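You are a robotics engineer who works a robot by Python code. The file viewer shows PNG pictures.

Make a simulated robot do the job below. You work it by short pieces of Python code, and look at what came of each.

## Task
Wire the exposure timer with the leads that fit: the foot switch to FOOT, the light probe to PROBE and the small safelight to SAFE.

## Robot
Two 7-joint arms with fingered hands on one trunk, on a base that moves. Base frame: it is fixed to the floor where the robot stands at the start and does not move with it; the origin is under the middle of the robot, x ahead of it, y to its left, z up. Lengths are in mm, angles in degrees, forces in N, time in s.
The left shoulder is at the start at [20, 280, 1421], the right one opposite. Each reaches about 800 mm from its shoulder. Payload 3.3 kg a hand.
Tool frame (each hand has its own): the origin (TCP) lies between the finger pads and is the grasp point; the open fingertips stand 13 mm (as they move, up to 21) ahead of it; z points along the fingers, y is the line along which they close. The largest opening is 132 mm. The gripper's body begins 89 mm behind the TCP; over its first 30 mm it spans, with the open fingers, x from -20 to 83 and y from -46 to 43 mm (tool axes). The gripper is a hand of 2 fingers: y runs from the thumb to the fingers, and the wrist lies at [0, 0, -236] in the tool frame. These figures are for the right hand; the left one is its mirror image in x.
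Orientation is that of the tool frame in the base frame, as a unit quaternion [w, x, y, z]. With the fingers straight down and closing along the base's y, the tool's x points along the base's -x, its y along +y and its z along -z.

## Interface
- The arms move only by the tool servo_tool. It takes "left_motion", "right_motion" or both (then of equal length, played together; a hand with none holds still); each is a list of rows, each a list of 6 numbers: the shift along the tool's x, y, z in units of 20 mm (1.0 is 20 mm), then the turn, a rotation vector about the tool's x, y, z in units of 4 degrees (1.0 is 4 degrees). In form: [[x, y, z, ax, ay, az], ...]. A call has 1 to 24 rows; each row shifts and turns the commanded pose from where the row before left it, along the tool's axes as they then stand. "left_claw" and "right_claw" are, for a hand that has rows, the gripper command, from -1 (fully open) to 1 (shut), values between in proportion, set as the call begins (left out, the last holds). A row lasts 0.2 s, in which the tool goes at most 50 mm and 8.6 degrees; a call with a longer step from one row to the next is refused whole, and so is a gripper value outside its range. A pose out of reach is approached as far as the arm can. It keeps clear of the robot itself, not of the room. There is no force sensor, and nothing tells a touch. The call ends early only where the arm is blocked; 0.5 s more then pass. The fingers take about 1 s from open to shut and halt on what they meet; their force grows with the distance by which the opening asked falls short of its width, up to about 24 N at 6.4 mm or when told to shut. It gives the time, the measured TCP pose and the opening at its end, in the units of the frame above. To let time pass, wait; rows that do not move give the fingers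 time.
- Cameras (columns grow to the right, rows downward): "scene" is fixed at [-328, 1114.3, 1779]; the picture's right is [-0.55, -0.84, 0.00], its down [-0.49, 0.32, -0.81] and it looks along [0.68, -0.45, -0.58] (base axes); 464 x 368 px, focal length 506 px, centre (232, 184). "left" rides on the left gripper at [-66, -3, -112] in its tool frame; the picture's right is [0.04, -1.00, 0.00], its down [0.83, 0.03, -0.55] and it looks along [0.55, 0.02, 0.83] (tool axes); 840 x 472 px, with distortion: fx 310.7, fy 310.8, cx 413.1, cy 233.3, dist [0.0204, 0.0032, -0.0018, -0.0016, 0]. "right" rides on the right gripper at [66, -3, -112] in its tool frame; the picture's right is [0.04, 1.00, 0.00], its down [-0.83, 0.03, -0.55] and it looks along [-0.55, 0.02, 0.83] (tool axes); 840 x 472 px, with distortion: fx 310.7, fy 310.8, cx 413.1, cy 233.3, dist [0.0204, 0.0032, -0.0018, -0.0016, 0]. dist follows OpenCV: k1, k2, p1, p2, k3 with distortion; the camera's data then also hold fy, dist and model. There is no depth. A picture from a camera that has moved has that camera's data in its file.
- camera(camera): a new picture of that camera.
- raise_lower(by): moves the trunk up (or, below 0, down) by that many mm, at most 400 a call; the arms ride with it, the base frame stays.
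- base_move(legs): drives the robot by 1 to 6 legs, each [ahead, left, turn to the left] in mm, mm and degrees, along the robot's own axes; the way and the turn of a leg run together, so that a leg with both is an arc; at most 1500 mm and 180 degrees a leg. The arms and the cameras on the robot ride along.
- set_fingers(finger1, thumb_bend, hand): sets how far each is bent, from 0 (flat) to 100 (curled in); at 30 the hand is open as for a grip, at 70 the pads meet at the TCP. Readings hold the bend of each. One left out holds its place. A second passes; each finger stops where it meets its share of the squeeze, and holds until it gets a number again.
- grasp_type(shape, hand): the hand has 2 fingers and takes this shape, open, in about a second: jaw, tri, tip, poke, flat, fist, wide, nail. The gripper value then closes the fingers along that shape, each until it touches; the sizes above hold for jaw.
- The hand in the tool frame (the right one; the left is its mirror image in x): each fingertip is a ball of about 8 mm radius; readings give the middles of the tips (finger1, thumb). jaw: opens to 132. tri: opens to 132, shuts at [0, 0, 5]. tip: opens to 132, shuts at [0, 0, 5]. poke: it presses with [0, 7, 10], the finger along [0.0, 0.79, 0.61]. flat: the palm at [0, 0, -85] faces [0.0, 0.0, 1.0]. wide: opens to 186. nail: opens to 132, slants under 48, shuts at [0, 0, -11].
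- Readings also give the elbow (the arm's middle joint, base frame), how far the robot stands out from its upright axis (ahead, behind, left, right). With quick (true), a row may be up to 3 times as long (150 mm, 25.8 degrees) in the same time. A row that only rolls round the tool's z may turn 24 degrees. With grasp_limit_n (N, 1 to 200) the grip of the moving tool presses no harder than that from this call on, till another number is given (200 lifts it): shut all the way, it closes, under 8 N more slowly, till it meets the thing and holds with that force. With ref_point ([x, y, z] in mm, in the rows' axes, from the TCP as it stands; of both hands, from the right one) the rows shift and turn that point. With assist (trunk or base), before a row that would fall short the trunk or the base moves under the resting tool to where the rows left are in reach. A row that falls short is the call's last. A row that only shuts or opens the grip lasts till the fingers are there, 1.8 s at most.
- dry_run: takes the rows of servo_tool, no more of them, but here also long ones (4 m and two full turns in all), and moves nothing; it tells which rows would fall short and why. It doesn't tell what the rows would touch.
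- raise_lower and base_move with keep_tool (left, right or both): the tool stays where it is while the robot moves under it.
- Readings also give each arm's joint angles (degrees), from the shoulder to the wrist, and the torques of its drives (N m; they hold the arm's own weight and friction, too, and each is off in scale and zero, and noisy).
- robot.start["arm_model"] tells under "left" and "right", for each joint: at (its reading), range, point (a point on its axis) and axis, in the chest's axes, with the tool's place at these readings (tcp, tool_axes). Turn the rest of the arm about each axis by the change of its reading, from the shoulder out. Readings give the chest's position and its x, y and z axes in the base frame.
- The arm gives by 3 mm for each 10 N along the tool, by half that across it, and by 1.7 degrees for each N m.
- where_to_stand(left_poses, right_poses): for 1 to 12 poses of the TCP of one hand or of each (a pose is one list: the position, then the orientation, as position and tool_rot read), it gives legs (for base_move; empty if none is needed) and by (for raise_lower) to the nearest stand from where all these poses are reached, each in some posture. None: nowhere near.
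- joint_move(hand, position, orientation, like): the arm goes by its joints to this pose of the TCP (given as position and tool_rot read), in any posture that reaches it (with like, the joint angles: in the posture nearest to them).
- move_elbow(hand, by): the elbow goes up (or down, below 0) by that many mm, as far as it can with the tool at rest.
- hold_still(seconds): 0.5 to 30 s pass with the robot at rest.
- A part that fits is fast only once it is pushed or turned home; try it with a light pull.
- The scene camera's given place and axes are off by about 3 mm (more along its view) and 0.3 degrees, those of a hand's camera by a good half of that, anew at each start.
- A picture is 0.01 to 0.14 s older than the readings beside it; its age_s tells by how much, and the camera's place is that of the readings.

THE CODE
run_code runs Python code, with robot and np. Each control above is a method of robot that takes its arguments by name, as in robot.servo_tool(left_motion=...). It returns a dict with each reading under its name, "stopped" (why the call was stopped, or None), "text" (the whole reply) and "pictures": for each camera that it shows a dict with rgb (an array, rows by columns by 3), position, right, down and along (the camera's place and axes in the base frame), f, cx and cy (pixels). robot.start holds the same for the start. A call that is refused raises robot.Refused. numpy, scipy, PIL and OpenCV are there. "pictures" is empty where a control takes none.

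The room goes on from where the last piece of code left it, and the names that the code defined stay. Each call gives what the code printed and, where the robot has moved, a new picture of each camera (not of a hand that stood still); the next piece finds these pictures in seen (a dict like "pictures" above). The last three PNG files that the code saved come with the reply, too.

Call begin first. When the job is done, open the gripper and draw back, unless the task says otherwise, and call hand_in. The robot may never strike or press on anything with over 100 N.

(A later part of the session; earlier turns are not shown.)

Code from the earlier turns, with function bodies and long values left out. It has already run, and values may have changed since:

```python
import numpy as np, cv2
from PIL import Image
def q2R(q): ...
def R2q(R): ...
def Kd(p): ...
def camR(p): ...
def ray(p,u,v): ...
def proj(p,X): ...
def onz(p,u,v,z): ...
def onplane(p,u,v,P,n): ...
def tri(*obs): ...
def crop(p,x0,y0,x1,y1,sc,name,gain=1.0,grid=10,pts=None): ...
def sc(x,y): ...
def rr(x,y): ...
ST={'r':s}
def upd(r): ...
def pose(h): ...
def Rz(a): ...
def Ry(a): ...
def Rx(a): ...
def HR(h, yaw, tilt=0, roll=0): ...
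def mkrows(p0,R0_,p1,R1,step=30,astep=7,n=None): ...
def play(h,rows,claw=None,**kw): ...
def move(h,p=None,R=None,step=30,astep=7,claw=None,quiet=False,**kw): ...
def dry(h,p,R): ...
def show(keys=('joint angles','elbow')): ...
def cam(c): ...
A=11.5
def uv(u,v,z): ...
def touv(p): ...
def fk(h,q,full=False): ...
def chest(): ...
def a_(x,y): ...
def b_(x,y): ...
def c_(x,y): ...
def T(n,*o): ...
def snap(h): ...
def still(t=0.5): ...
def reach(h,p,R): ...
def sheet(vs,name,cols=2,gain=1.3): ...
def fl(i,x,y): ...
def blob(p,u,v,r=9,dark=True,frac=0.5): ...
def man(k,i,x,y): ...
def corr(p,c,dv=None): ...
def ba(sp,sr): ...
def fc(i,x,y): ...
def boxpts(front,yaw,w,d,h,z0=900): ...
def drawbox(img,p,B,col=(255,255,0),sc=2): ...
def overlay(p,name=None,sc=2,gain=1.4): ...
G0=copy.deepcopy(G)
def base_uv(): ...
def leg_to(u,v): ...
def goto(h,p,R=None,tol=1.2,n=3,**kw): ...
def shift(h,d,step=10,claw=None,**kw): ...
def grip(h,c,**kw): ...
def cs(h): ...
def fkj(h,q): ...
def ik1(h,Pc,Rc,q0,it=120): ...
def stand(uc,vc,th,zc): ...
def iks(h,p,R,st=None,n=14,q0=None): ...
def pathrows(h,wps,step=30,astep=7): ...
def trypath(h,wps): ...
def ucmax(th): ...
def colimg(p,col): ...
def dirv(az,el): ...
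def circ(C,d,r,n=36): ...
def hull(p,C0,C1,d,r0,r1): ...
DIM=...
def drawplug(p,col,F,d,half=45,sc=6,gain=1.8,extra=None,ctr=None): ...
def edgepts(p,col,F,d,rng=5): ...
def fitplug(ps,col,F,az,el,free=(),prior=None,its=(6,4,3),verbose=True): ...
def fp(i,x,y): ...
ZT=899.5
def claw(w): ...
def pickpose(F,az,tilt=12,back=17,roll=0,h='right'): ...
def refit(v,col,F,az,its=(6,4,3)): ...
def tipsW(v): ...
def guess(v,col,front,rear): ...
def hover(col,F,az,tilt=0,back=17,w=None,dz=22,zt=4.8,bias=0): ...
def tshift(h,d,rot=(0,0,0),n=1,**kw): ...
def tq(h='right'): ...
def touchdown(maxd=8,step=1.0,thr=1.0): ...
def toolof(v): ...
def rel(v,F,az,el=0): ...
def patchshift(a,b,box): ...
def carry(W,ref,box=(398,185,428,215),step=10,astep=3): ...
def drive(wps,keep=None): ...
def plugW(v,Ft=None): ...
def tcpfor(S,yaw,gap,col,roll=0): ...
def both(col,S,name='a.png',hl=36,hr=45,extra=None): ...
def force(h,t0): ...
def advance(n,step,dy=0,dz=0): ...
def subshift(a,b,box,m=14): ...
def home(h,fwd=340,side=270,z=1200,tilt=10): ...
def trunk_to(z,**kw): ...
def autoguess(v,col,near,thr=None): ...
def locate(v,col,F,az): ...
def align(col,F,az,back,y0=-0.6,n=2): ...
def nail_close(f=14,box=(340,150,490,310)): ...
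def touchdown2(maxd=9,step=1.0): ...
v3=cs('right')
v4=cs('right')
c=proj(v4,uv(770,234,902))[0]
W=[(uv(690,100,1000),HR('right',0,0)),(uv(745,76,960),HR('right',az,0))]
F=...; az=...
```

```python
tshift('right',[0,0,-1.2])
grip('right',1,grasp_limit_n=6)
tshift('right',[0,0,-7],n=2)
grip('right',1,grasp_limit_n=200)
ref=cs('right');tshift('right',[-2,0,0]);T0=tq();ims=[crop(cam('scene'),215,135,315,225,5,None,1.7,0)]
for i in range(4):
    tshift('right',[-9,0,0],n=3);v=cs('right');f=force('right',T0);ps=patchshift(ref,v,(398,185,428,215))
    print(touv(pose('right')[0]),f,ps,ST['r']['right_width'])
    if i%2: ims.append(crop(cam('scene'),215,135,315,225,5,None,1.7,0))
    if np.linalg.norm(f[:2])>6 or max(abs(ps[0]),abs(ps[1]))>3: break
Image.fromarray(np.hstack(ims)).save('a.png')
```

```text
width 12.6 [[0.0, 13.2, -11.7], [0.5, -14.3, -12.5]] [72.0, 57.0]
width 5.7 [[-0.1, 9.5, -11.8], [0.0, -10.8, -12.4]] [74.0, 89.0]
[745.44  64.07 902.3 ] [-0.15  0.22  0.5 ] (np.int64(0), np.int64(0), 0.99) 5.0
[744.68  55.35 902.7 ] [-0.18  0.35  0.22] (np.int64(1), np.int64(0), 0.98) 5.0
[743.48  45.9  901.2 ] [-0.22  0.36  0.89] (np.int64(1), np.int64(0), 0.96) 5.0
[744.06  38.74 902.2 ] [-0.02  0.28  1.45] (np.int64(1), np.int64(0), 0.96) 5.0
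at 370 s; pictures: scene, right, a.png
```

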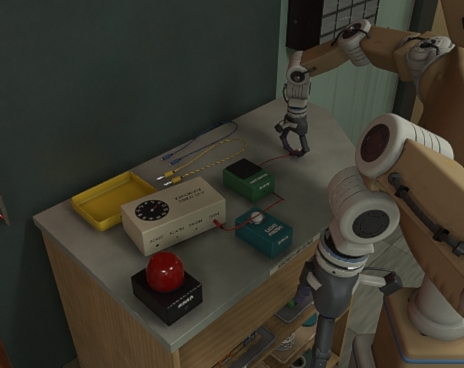

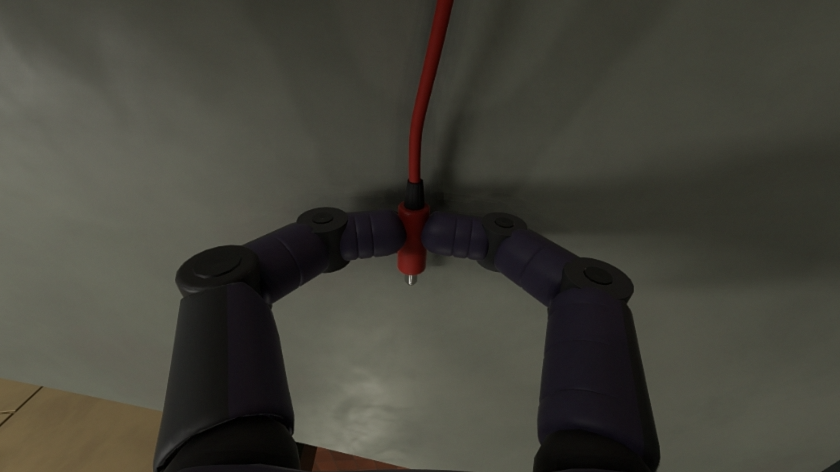

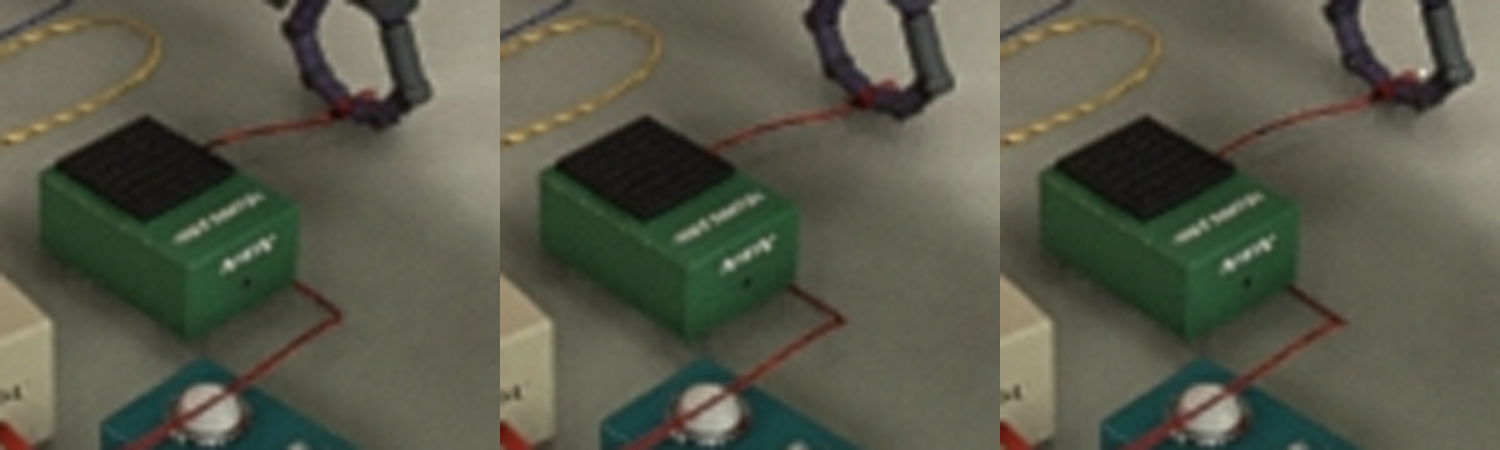

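```python
ims=[]
W=[(uv(720,10,906),HR('right',A-100,0)),(uv(680,-15,908),HR('right',A-100,0)),(uv(630,-25,910),HR('right',A-90,0))]
for w in W:
    vs=carry([w],ref,step=6);ims.append(crop(cam('scene'),215,125,355,245,4,None,1.7,0))
    if not vs or max(map(abs,patchshift(ref,vs[-1],(398,185,428,215))[:2]))>3: break
Image.fromarray(np.hstack(ims)).save('a.png')
```

```text
every row is in reach
[720.56   8.   906.2 ] shift 1 0 0.96 w 5.0 [59.9, 81.3, -101.8, 61.6, -50.2, 14.3, 130.6]
every row is in reach
[679.4  -14.24 906.6 ] shift 1 0 0.92 w 5.1 [55.3, 90.4, -102.4, 75.9, -43.4, 10.6, 135.1]
every row is in reach
[629.18 -24.84 910.3 ] shift 0 1 0.9 w 5.1 [52.2, 97.9, -104.7, 89.7, -37.7, 5.1, 128.8]
at 376 s; pictures: scene, right, a.png
```

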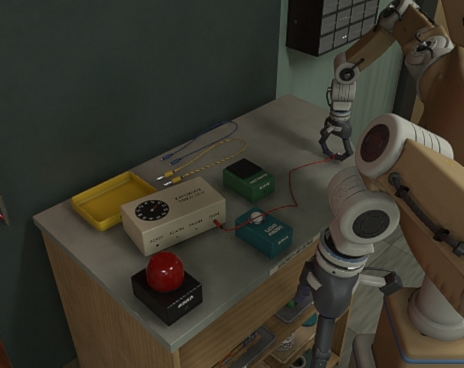

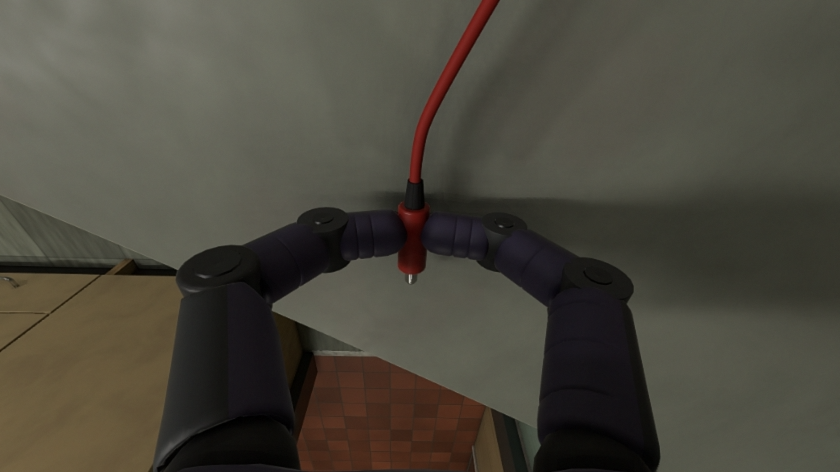

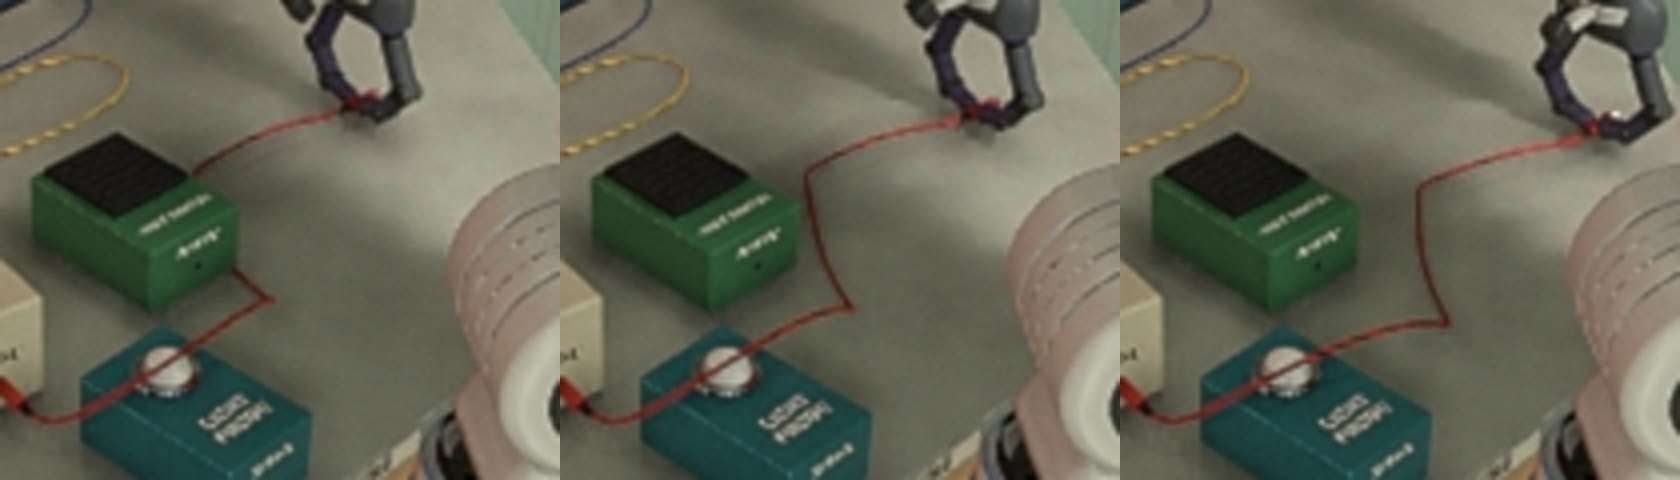

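```python
grip('right',1,grasp_limit_n=16);ref=cs('right')
W=[(uv(620,30,960),HR('right',A-70,0)),(uv(610,100,1030),HR('right',A-45,0)),(uv(600,170,1080),HR('right',A-20,0))]
vs=carry(W,ref)
if len(vs)==3:
    drive([(100,450,0)],keep='right')
    v=cs('right');print(patchshift(ref,v,(398,185,428,215)))
crop(cam('scene'),130,60,380,290,4,'b.png',1.6,0);
```

```text
width 5.0 [[0.1, 9.4, -11.1], [0.0, -10.8, -12.4]] [74.0, 88.0]
every row is in reach
[620.32  29.42 960.7 ] shift -1 0 0.83 w 5.1 [57.4, 102.5, -93.0, 104.7, -54.4, -2.0, 116.4]
[ 611.4   100.93 1029.3 ] shift -1 0 0.72 w 5.1 [62.8, 99.3, -77.7, 117.7, -74.7, -3.1, 108.6]
[ 599.58  168.75 1081.2 ] shift -1 -1 0.69 w 5.1 [-12.3, 100.3, 6.1, 125.8, -78.8, 4.4, 103.0]
base [ 96.33 447.89  38.3 ] tool [ 596.97  168.47 1080.5 ] [15.3, 106.2, -28.0, 118.8, -71.8, 7.9, 82.5] 5.0 t 388.7
(np.int64(-1), np.int64(-1), 0.76)
at 389 s; pictures: scene, right, left, b.png
```

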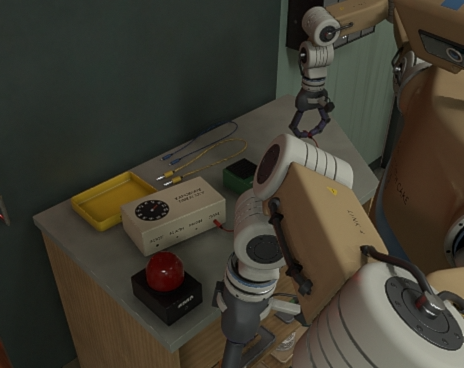

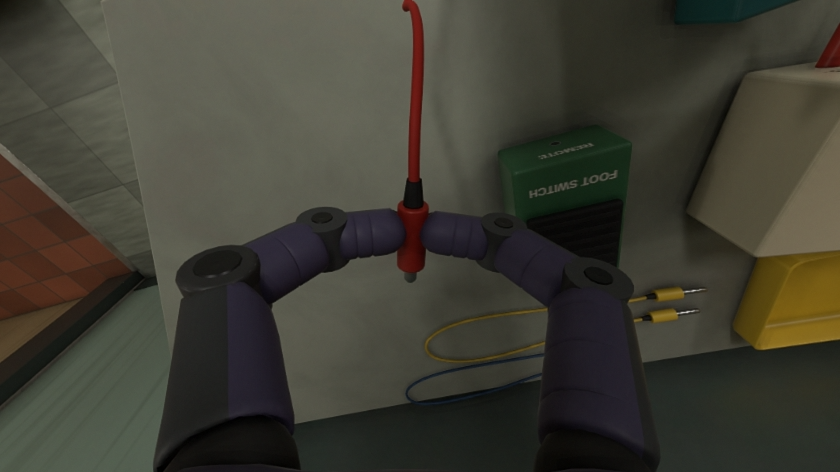

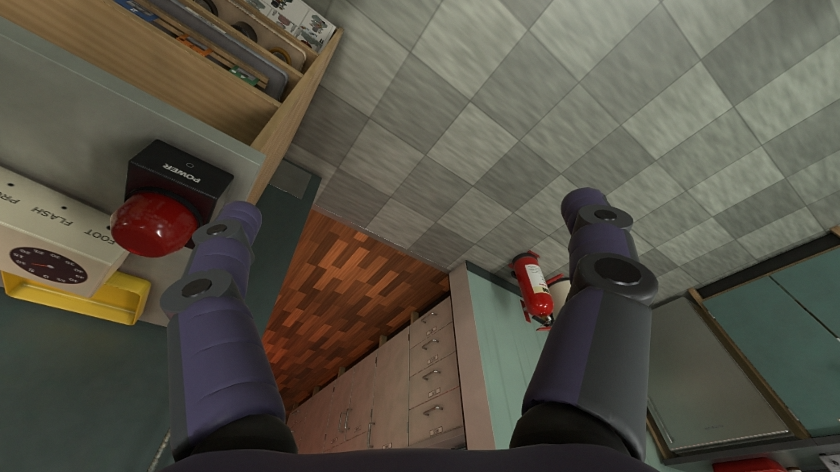

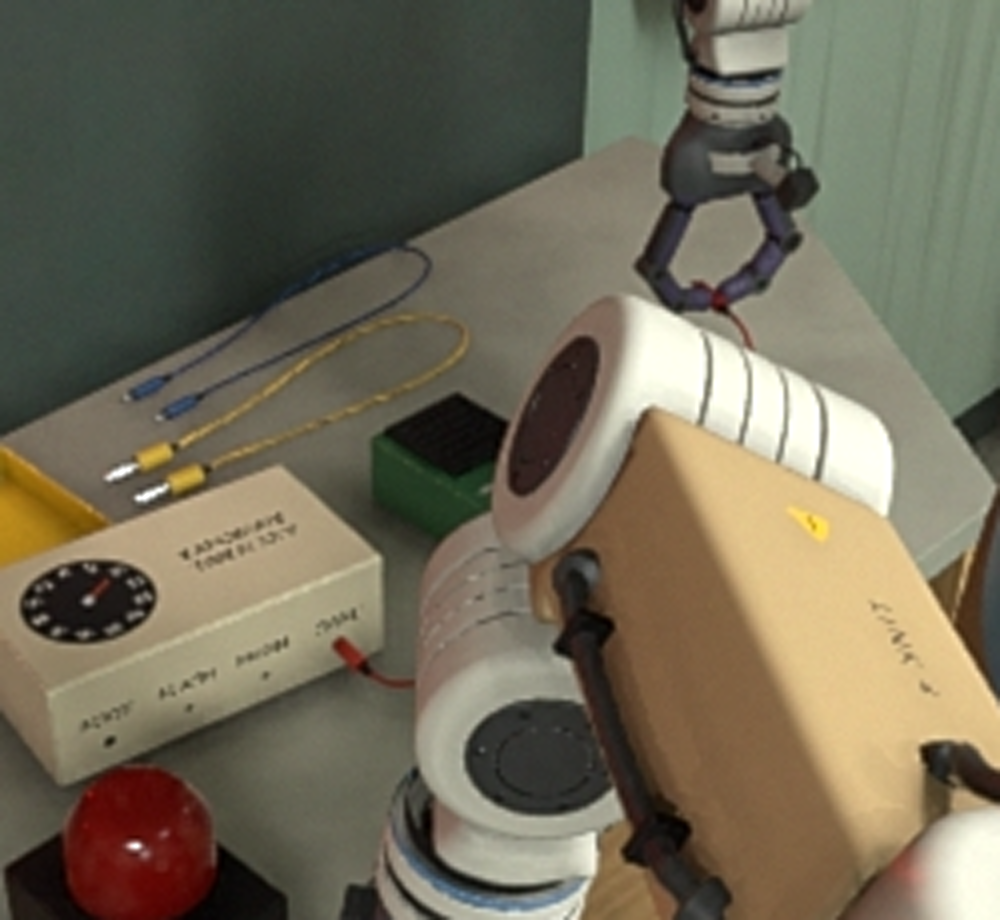

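```python
trunk_to(1474,keep_tool='right');show()
drive([(100,450,20)],keep='right')
drive([(100,450,0)],keep='right')
v=cs('right');print(patchshift(ref,v,(398,185,428,215)))
```

```text
left [16.9, 891.6, 1302.7] 132.1 [[125.3, 44.9, -100.7, 130.1, -83.7, 18.0, 84.5], [-217.7, 914.1, 1597.4]]
right [552.6, 285.6, 1079.5] 5.0 [[9.2, 92.9, -35.1, 110.1, -64.4, -5.8, 76.0], [471.1, 122.2, 1474.2]]
[5.1, 458.1, 49.8] [9.6, 460.2, 1472.9] [0.0021, 0.0009, 1.0] [-756.0, 5.0] [351.0, 297.0, 529.0, 632.0] 390.9
base [ 98.1  449.06  19.9 ] tool [ 597.6   168.54 1080.7 ] [67.4, 57.2, -74.8, 84.9, -84.8, -11.5, 65.8] 5.0 t 394.3
base [ 96.61 451.3    0.1 ] tool [ 601.09  168.65 1080.9 ] [80.0, 13.3, -89.5, 31.2, -80.6, -3.3, 38.0] 5.0 t 397.7
(np.int64(-1), np.int64(-1), 0.71)
at 398 s; pictures: scene, left
```

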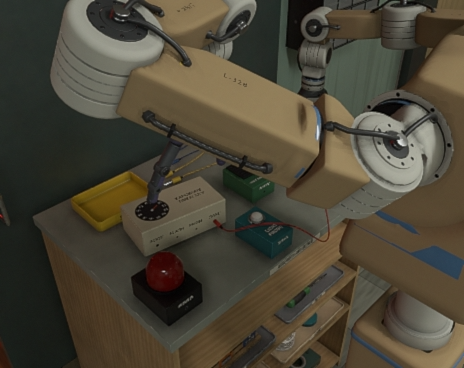

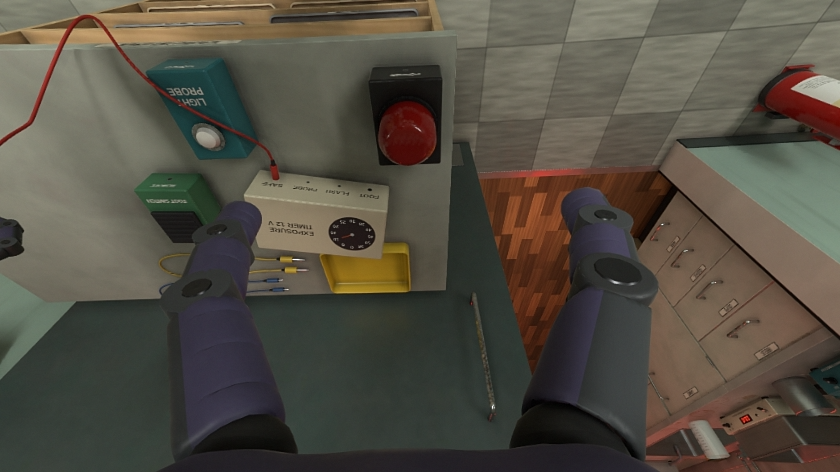

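```python
ref=v
W=[(uv(570,220,1140),HR('right',A-5,0)),(uv(540,290,1190),HR('right',A,0))]
vs=carry(W,ref)
a=cs('left')
upd(robot.base_move(legs=[[0,150,0]]));b=cs('left');v=cs('right');print(base_uv(),touv(pose('right')[0]),patchshift(ref,v,(398,185,428,215)))
Image.fromarray(np.vstack([crop(x_,0,0,500,300,2,None,1.3,0)[::-1,::-1] for x_ in(a,b)])).save('a.png')
```

```text
every row is in reach
[ 566.8  219.3 1140.3] shift 0 0 0.9 w 5.0 [90.5, 18.8, -98.4, 64.9, -82.6, 4.0, 51.6]
[ 540.4   289.17 1188.3 ] shift 0 0 0.69 w 5.0 [104.5, 10.9, -111.5, 78.3, -74.7, 17.4, 67.1]
[ 95.87 593.6    0.1 ] [ 540.48  436.51 1189.7 ] (np.int64(0), np.int64(0), 0.75)
at 405 s; pictures: scene, right, left, a.png
```

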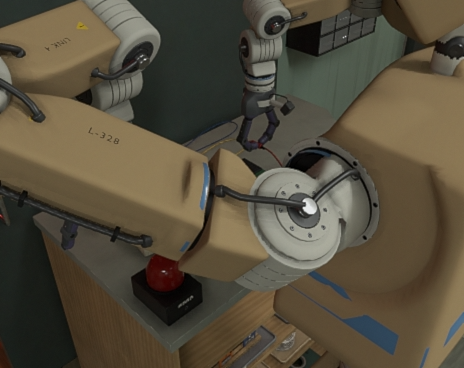

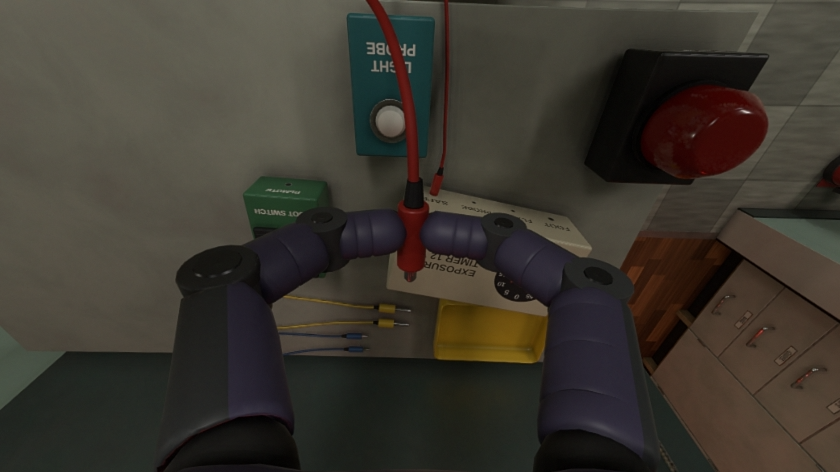

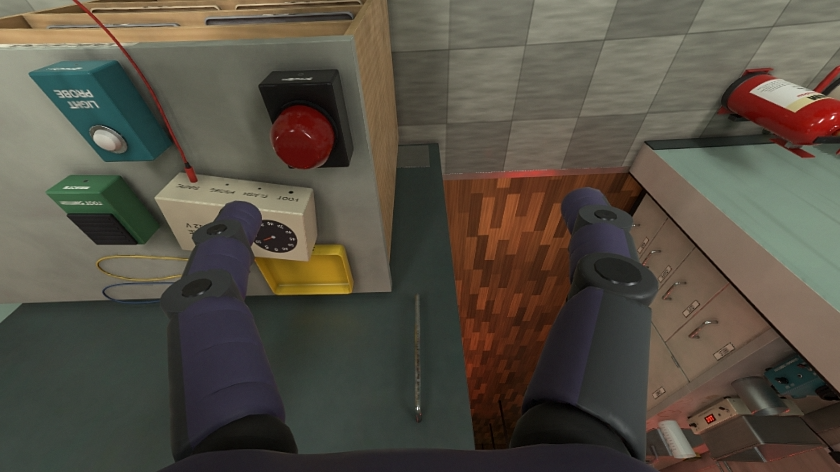

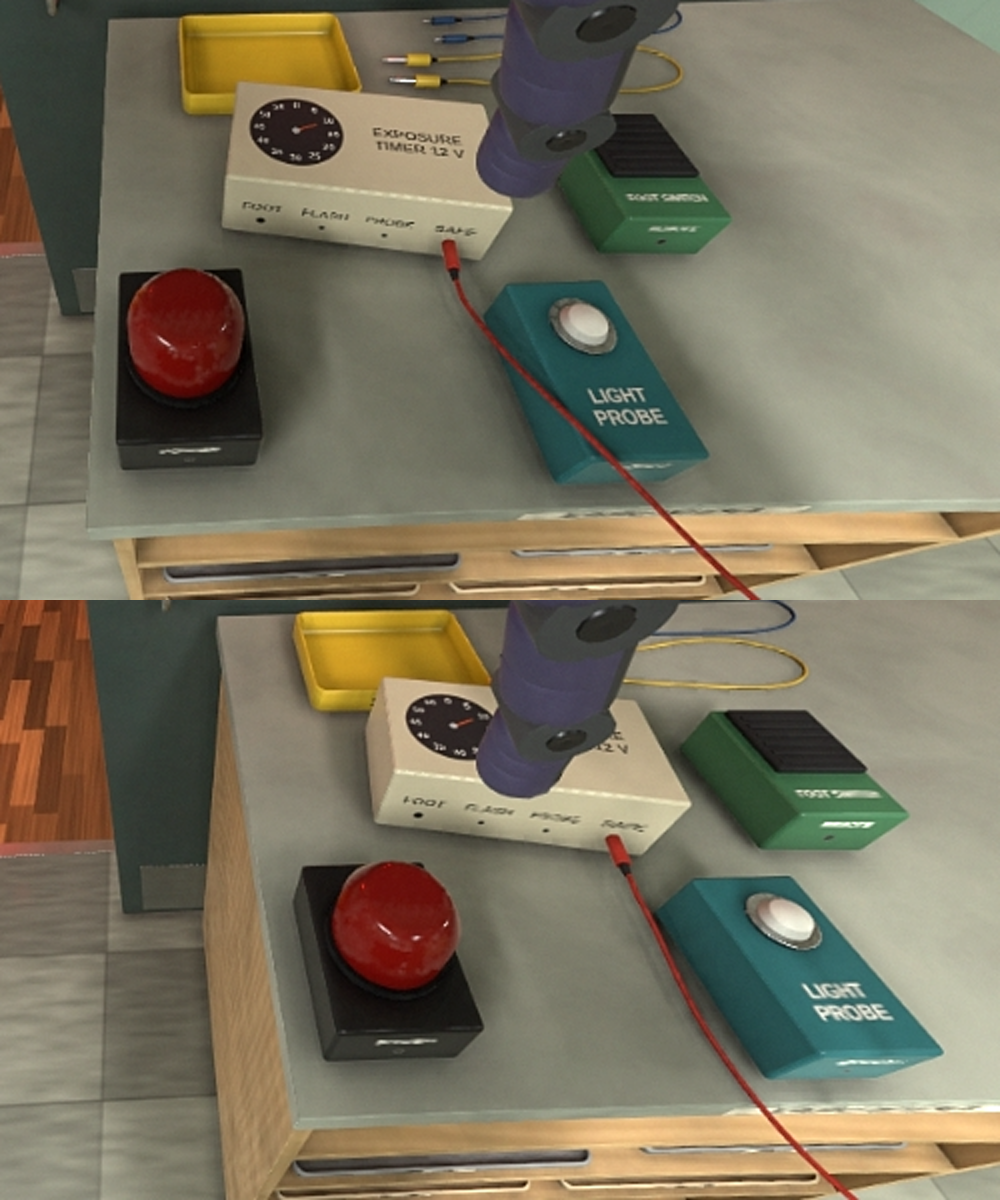

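```python
ref=v
vs=carry([(uv(500,410,1160),HR('right',A,0))],ref)
upd(robot.base_move(legs=[leg_to(50,880)]));print(base_uv(),touv(pose('right')[0]))
upd(robot.raise_lower(by=-110));print(touv(pose('right')[0]),touv(pose('left')[0]))
vs=carry([(uv(430,708,1010),HR('right',A,0))],ref)
PW=[vs[-1]]
vs=carry([(uv(425,708,960),HR('right',A,0))],ref);PW.append(vs[-1])
W=[(uv(420,1000,1080),HR('left',A-45,25)),(uv(455,820,990),HR('left',A-90,42))]
if trypath('left',W): play('left',pathrows('left',W))
vl=cs('left');show()
S=G0['POWER']+uv(0,35,0)
Image.fromarray(np.hstack([crop(x_,*(proj(x_,S)[0].astype(int)-40),*(proj(x_,S)[0].astype(int)+40),7,None,2.5,pts=proj(x_,S)) for x_ in PW+[vl]])).save('a.png')
```

```text
every row is in reach
[ 499.42  410.78 1159.1 ] shift 0 0 0.88 w 5.0 [103.1, 19.2, -113.2, 95.1, -70.4, 10.3, 75.3]
[ 49.25 881.58   0.  ] [ 453.22  694.79 1158.9 ]
[ 454.94  694.24 1050.1 ] [ 389.02 1154.21 1193.3 ]
every row is in reach
[ 429.21  706.21 1008.9 ] shift 0 0 0.85 w 5.0 [94.2, 19.5, -107.7, 98.0, -73.3, 1.3, 78.2]
every row is in reach
[425.35 711.28 958.6 ] shift 1 1 0.79 w 5.0 [89.6, 17.0, -113.4, 94.0, -66.6, -2.3, 76.6]
every row is in reach
left [281.8, 894.2, 988.0] 132.1 [[81.8, 9.9, -113.1, 79.5, -24.6, 9.8, -17.6], [113.4, 1232.9, 1307.2]]
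right [274.7, 781.1, 959.0] 5.0 [[89.6, 17.2, -113.0, 94.4, -66.9, -2.5, 76.8], [242.4, 595.9, 1351.5]]
[-127.3, 873.5, 11.5] [-119.0, 871.0, 1360.3] [0.0065, 0.0011, 1.0] [-645.0, 116.0] [490.0, 297.0, 375.0, 409.0] 419.1
at 419 s; pictures: scene, right, left, a.png
```

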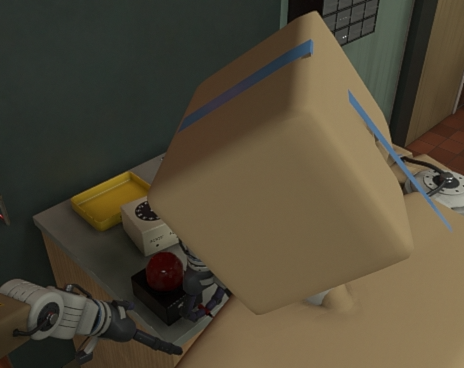

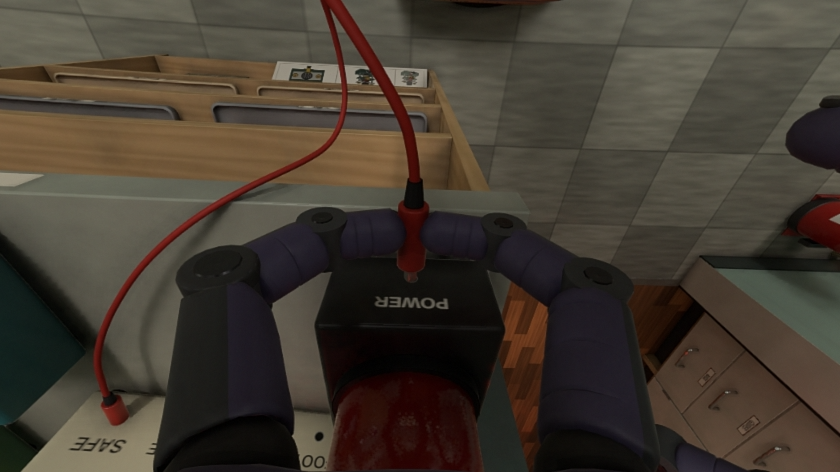

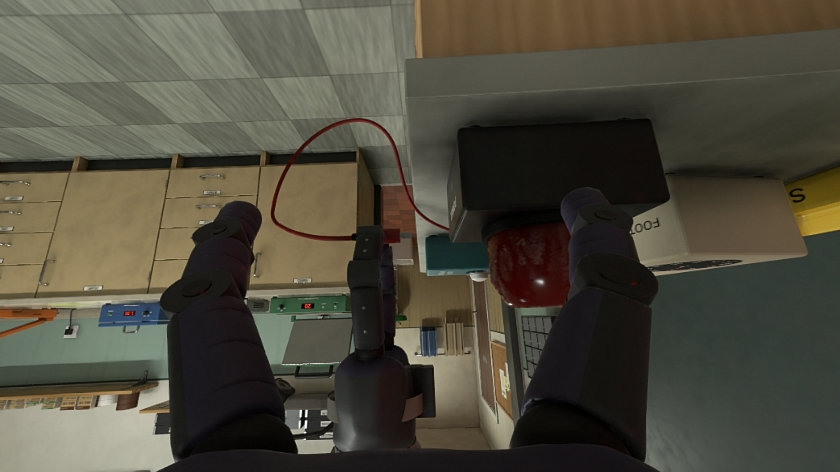

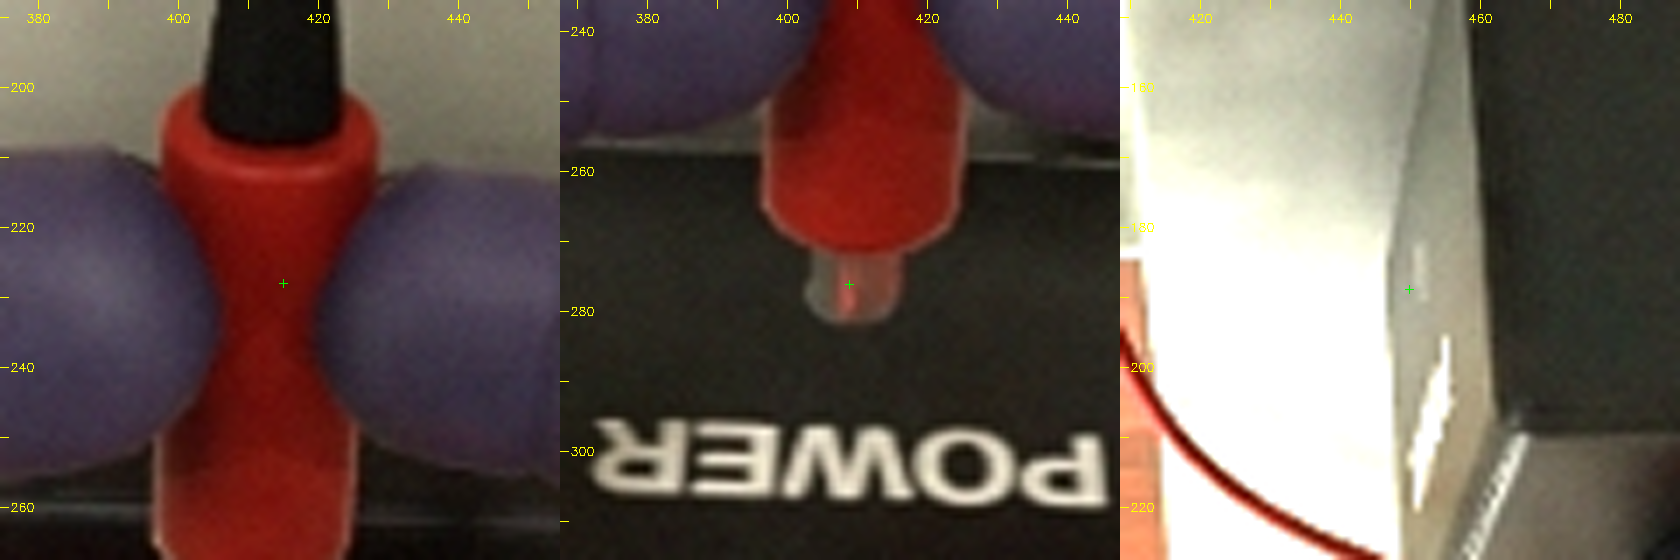

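```python
FT=np.array([-17.5,-1.5,-8.])
p,R=tcpfor(S,A,18,'red')
goto('right',p,R,step=8)
vl=cs('left');vr=cs('right');F,d=plugW(vr)
c=proj(vl,F)[0].astype(int);c2=proj(vr,F)[0].astype(int)
a=crop(vl,c[0]-50,c[1]-25,c[0]+60,c[1]+25,14,None,1.1);
b=np.hstack([drawplug(vl,'red',F,d,55,7,1.1,extra=[proj(vl,S)]),drawplug(vr,'red',F,d,55,7,2.5,extra=[proj(vr,S)],ctr=c2)])
Image.fromarray(np.vstack([a,b])).save('a.png')
```

```text
right at [290.  785.3 920.3] uv [440.74 711.72 920.3 ] err [ 0.07 -0.06 -0.02] rot [ 0.01 -0.11 -0.02] w 5.0
at 421 s; pictures: scene, right, a.png
```

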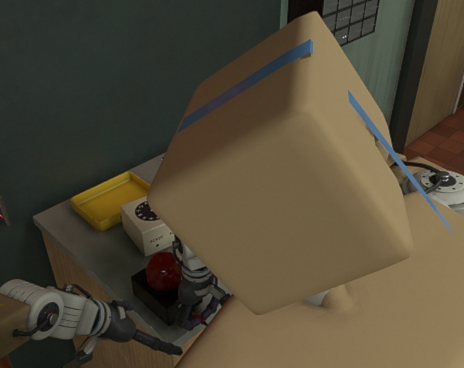

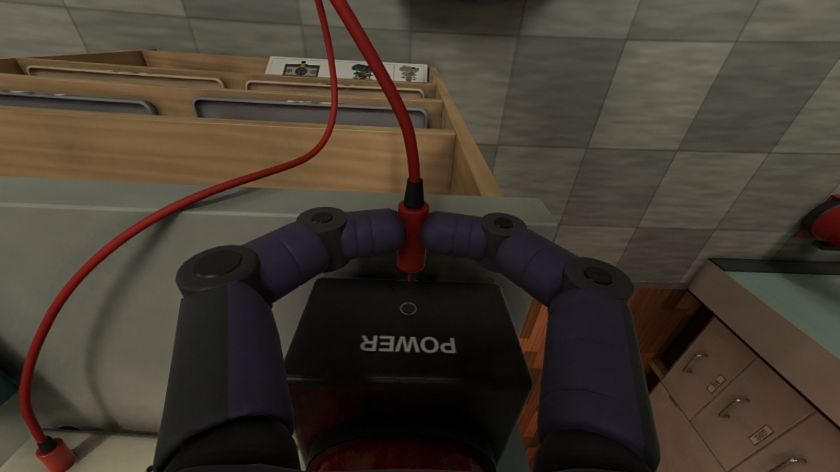

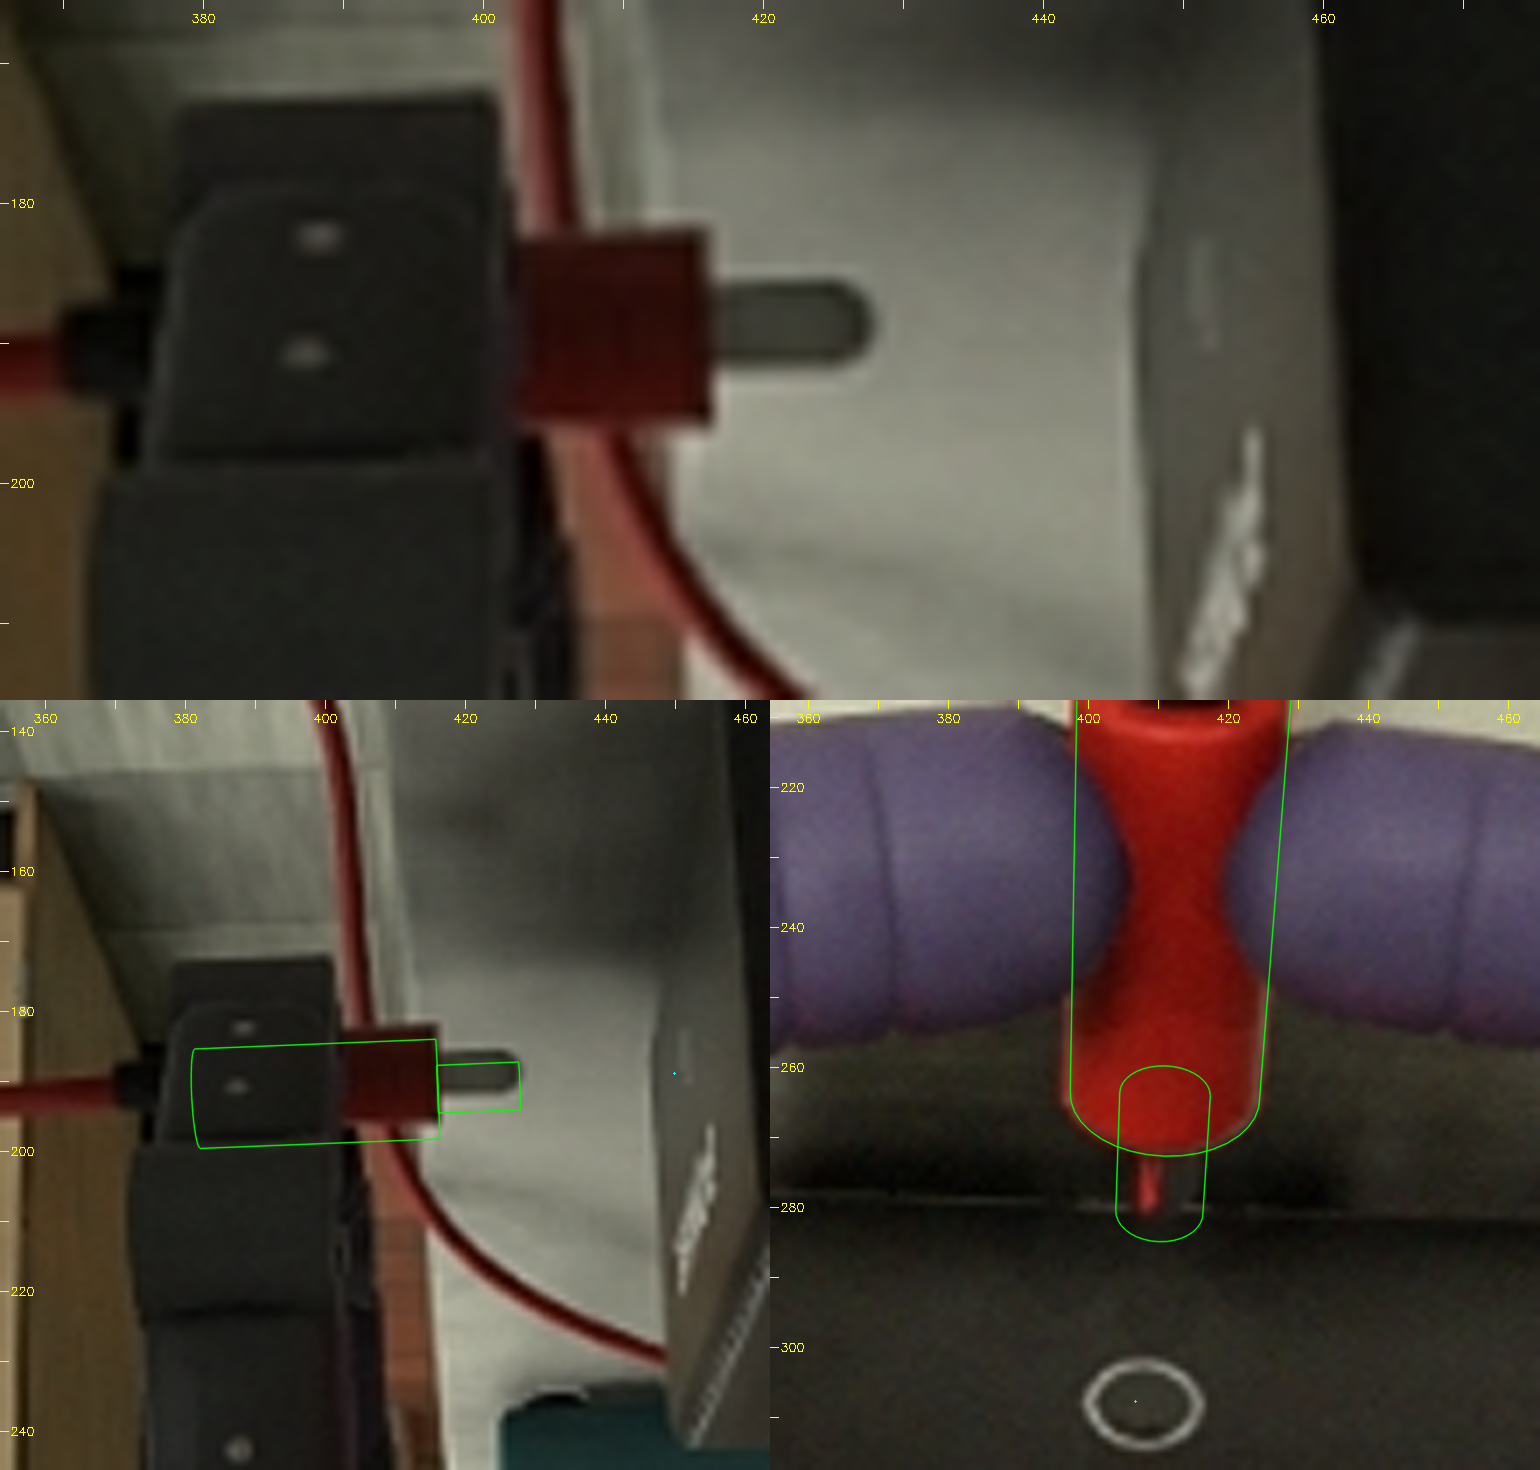

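```python
def rel2(vl,vr,tL,tR,hL,hR,yaw):
    a,ea=tri((vl,*tL),(vr,*tR));b,eb=tri((vl,*hL),(vr,*hR));d=Rz(-yaw)@(b-a)
    print('tip',a,ea,'hole',b,eb,'hole-tip (fwd,left,up)',d);return d
def fwd(d,n=None,**kw):
    n=n or max(1,int(np.linalg.norm(d)/4));return tshift('right',[-d[0],d[1],-d[2]],n=n,**kw)
d=rel2(vl,vr,(428,188.5),(409.2,279.8),(451.3,186.4),(408,308.2),A)
# heading of the box face from its top edge
print(touv(onz(vr,300,377,962)),touv(onz(vr,520,384,962)),touv(onz(vr,320,278.5,903)),touv(onz(vr,495,283.5,903)))
grip('right',1,grasp_limit_n=200)
fwd(d-[4,0,0])
def look(cl,cr,hl=24,hr=36,gl=1.3,gr=2.5,name='a.png'):
    vl=cs('left');vr=cs('right');cl=np.array(cl).astype(int);cr=np.array(cr).astype(int)
    Image.fromarray(np.hstack([crop(vl,*(cl-hl),*(cl+hl),720//(2*hl),None,gl,5),crop(vr,*(cr-hr),*(cr+hr),720//(2*hr),None,gr,5)])).save(name);return vl,vr
vl,vr=look((440,187),(410,272))
```

```text
tip [316.94 789.91 927.69] [0.36 0.36] hole [335.56 793.82 926.73] [0.38 0.38] hole-tip (fwd,left,up) [19.02  0.12 -0.95]
[489.56 669.76 962.  ] [490.5  755.96 962.  ] [491.82 662.26 903.  ] [491.16 759.22 903.  ]
width 5.2 [[0.1, 9.4, -11.1], [0.3, -11.1, -12.6]] [74.0, 88.0]
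at 423 s; pictures: scene, right, a.png
```

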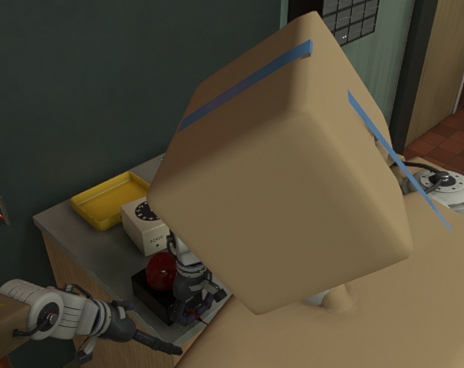

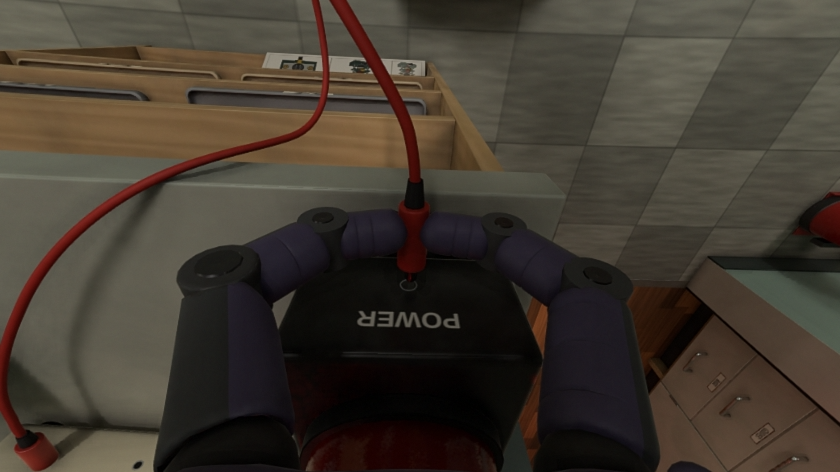

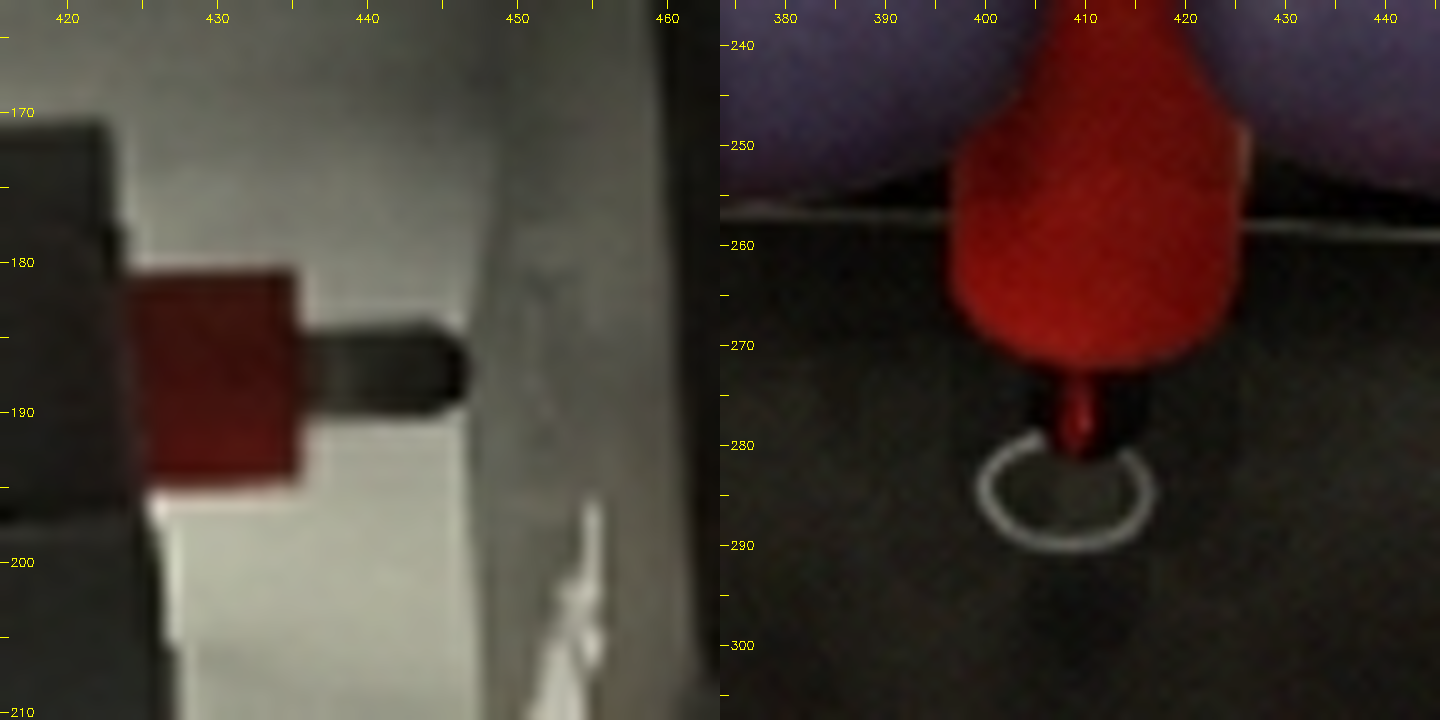

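```python
d=rel2(vl,vr,(446.9,187.2),(409.3,279.8),(451.3,186.5),(408,284.4),A)
fwd(np.array([1,d[1],d[2]]));T0=tq();vl0,vr0=vl,vr
def push(n,step,yaw,boxL,boxR,boxP=(398,180,430,212),fmax=14):
    global vl0,vr0
    for i in range(n):
        tshift('right',[-step,0,0]);f=Rz(-yaw)@force('right',T0);a=cs('left');b=cs('right')
        s1=subshift(vl0,a,boxL);s2=subshift(vr0,b,boxR,m=28);s3=subshift(vr0,b,boxP)
        print('F',f.round(1),'box(L)',s1,'label(R)',s2,'plug',s3)
        if abs(f[0])>fmax or np.abs(s3[:2]).max()>3: break
push(7,2,A,(610,105,680,160),(355,305,465,335))
vl,vr=look((440,187),(410,272))
```

```text
tip [331.66 794.68 927.92] [0.38 0.38] hole [335.24 794.91 927.18] [0.27 0.27] hole-tip (fwd,left,up) [ 3.55 -0.49 -0.74]
F [ 0.5  0.2 -1.3] box(L) [-0.25  0.23  1.  ] label(R) [ 1.19 -1.41  0.94] plug [ 0.1  -0.66  0.98]
F [-0.  -0.3 -2.4] box(L) [ 0.05 -0.02  1.  ] label(R) [ 1.85 -4.46  0.93] plug [ 0.18 -0.7   0.97]
F [-1.7 -0.9 -2. ] box(L) [ 0.32 -0.22  1.  ] label(R) [ 1.56 -7.81  0.92] plug [ 0.1  -0.47  0.95]
F [-4.8 -0.2 -1.9] box(L) [ 0.4  -0.29  1.  ] label(R) [  2.13 -11.79   0.89] plug [ 0.22 -0.62  0.95]
F [-6.3 -0.2 -1.1] box(L) [ 0.46 -0.32  1.  ] label(R) [  2.06 -13.41   0.86] plug [ 0.35 -0.97  0.94]
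F [-8.2  0.2 -1.8] box(L) [ 0.9  -0.32  1.  ] label(R) [  1.92 -15.3    0.84] plug [ 0.47 -1.68  0.94]
F [-6.2 -0.3 -2.3] box(L) [ 0.41 -0.16  1.  ] label(R) [  1.99 -20.18   0.8 ] plug [ 0.46 -2.1   0.94]
at 427 s; pictures: scene, right, a.png
```

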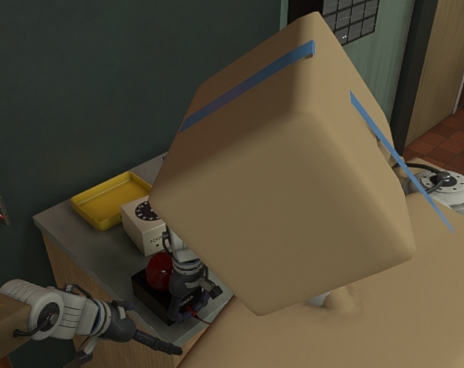

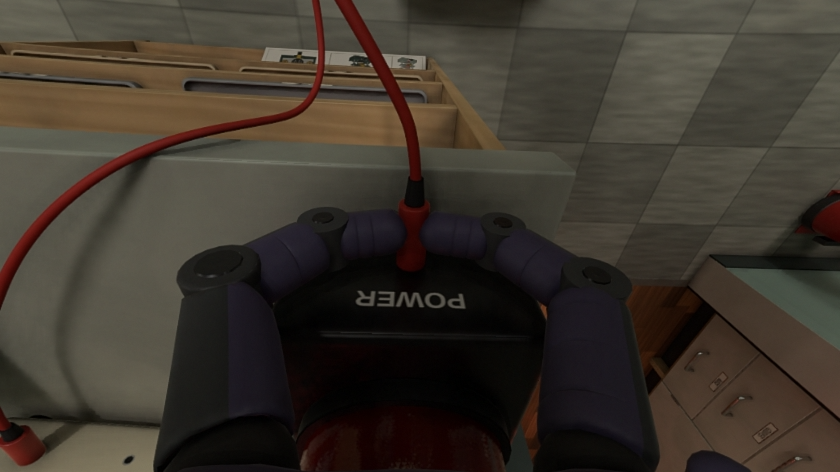

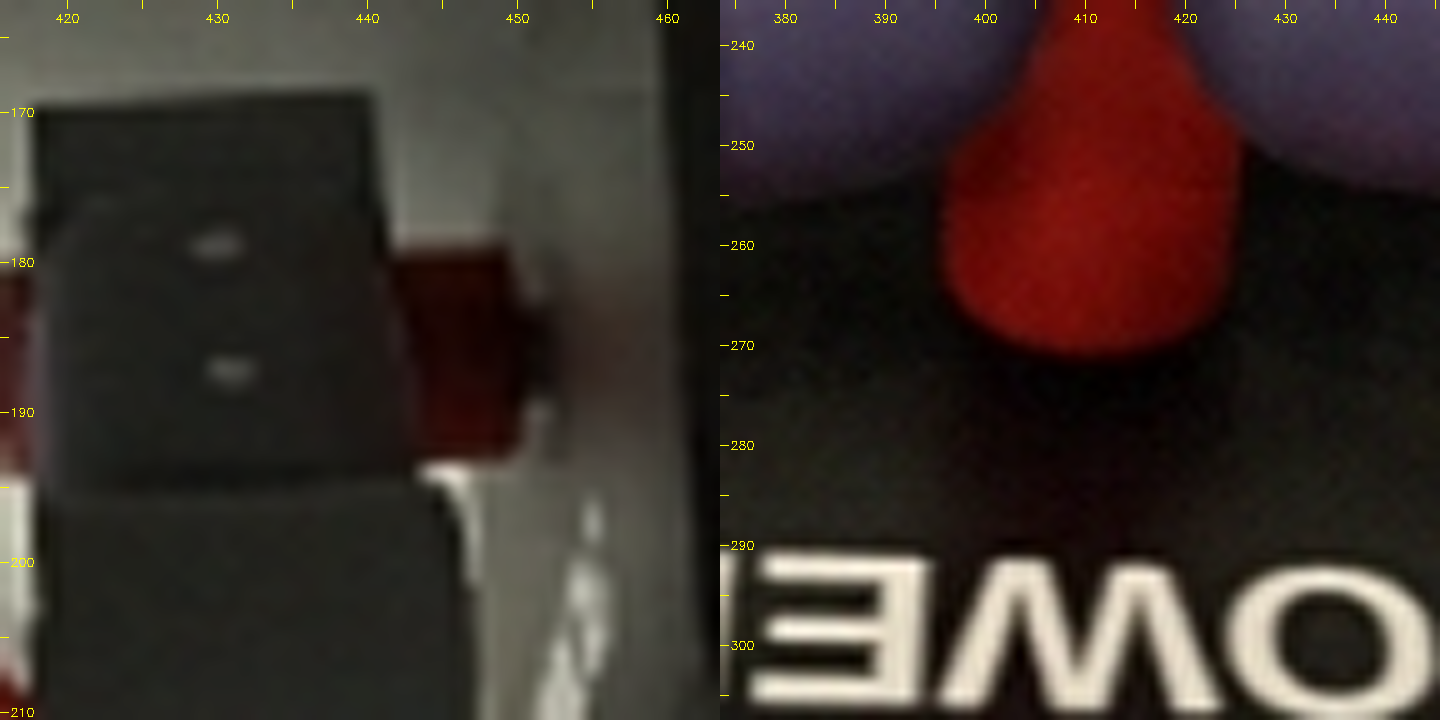

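```python
vl0,vr0=vl,vr
push(4,1.2,A,(610,105,680,160),(355,285,470,313),fmax=10)
vl,vr=look((440,187),(410,272))
```

```text
F [-6.5  0.5 -1. ] box(L) [-0.1   0.03  1.  ] label(R) [ 0.7  -1.98  0.99] plug [-0.01 -0.29  1.  ]
F [-6.7 -0.1  1.1] box(L) [-0.24  0.17  1.  ] label(R) [ 0.37 -2.87  0.98] plug [-0.03 -0.46  0.99]
F [-10.6  -0.2   0.2] box(L) [ 0.45 -0.49  1.  ] label(R) [ 0.68 -3.69  0.97] plug [-0.09 -0.51  0.99]
at 428 s; pictures: scene, a.png
```

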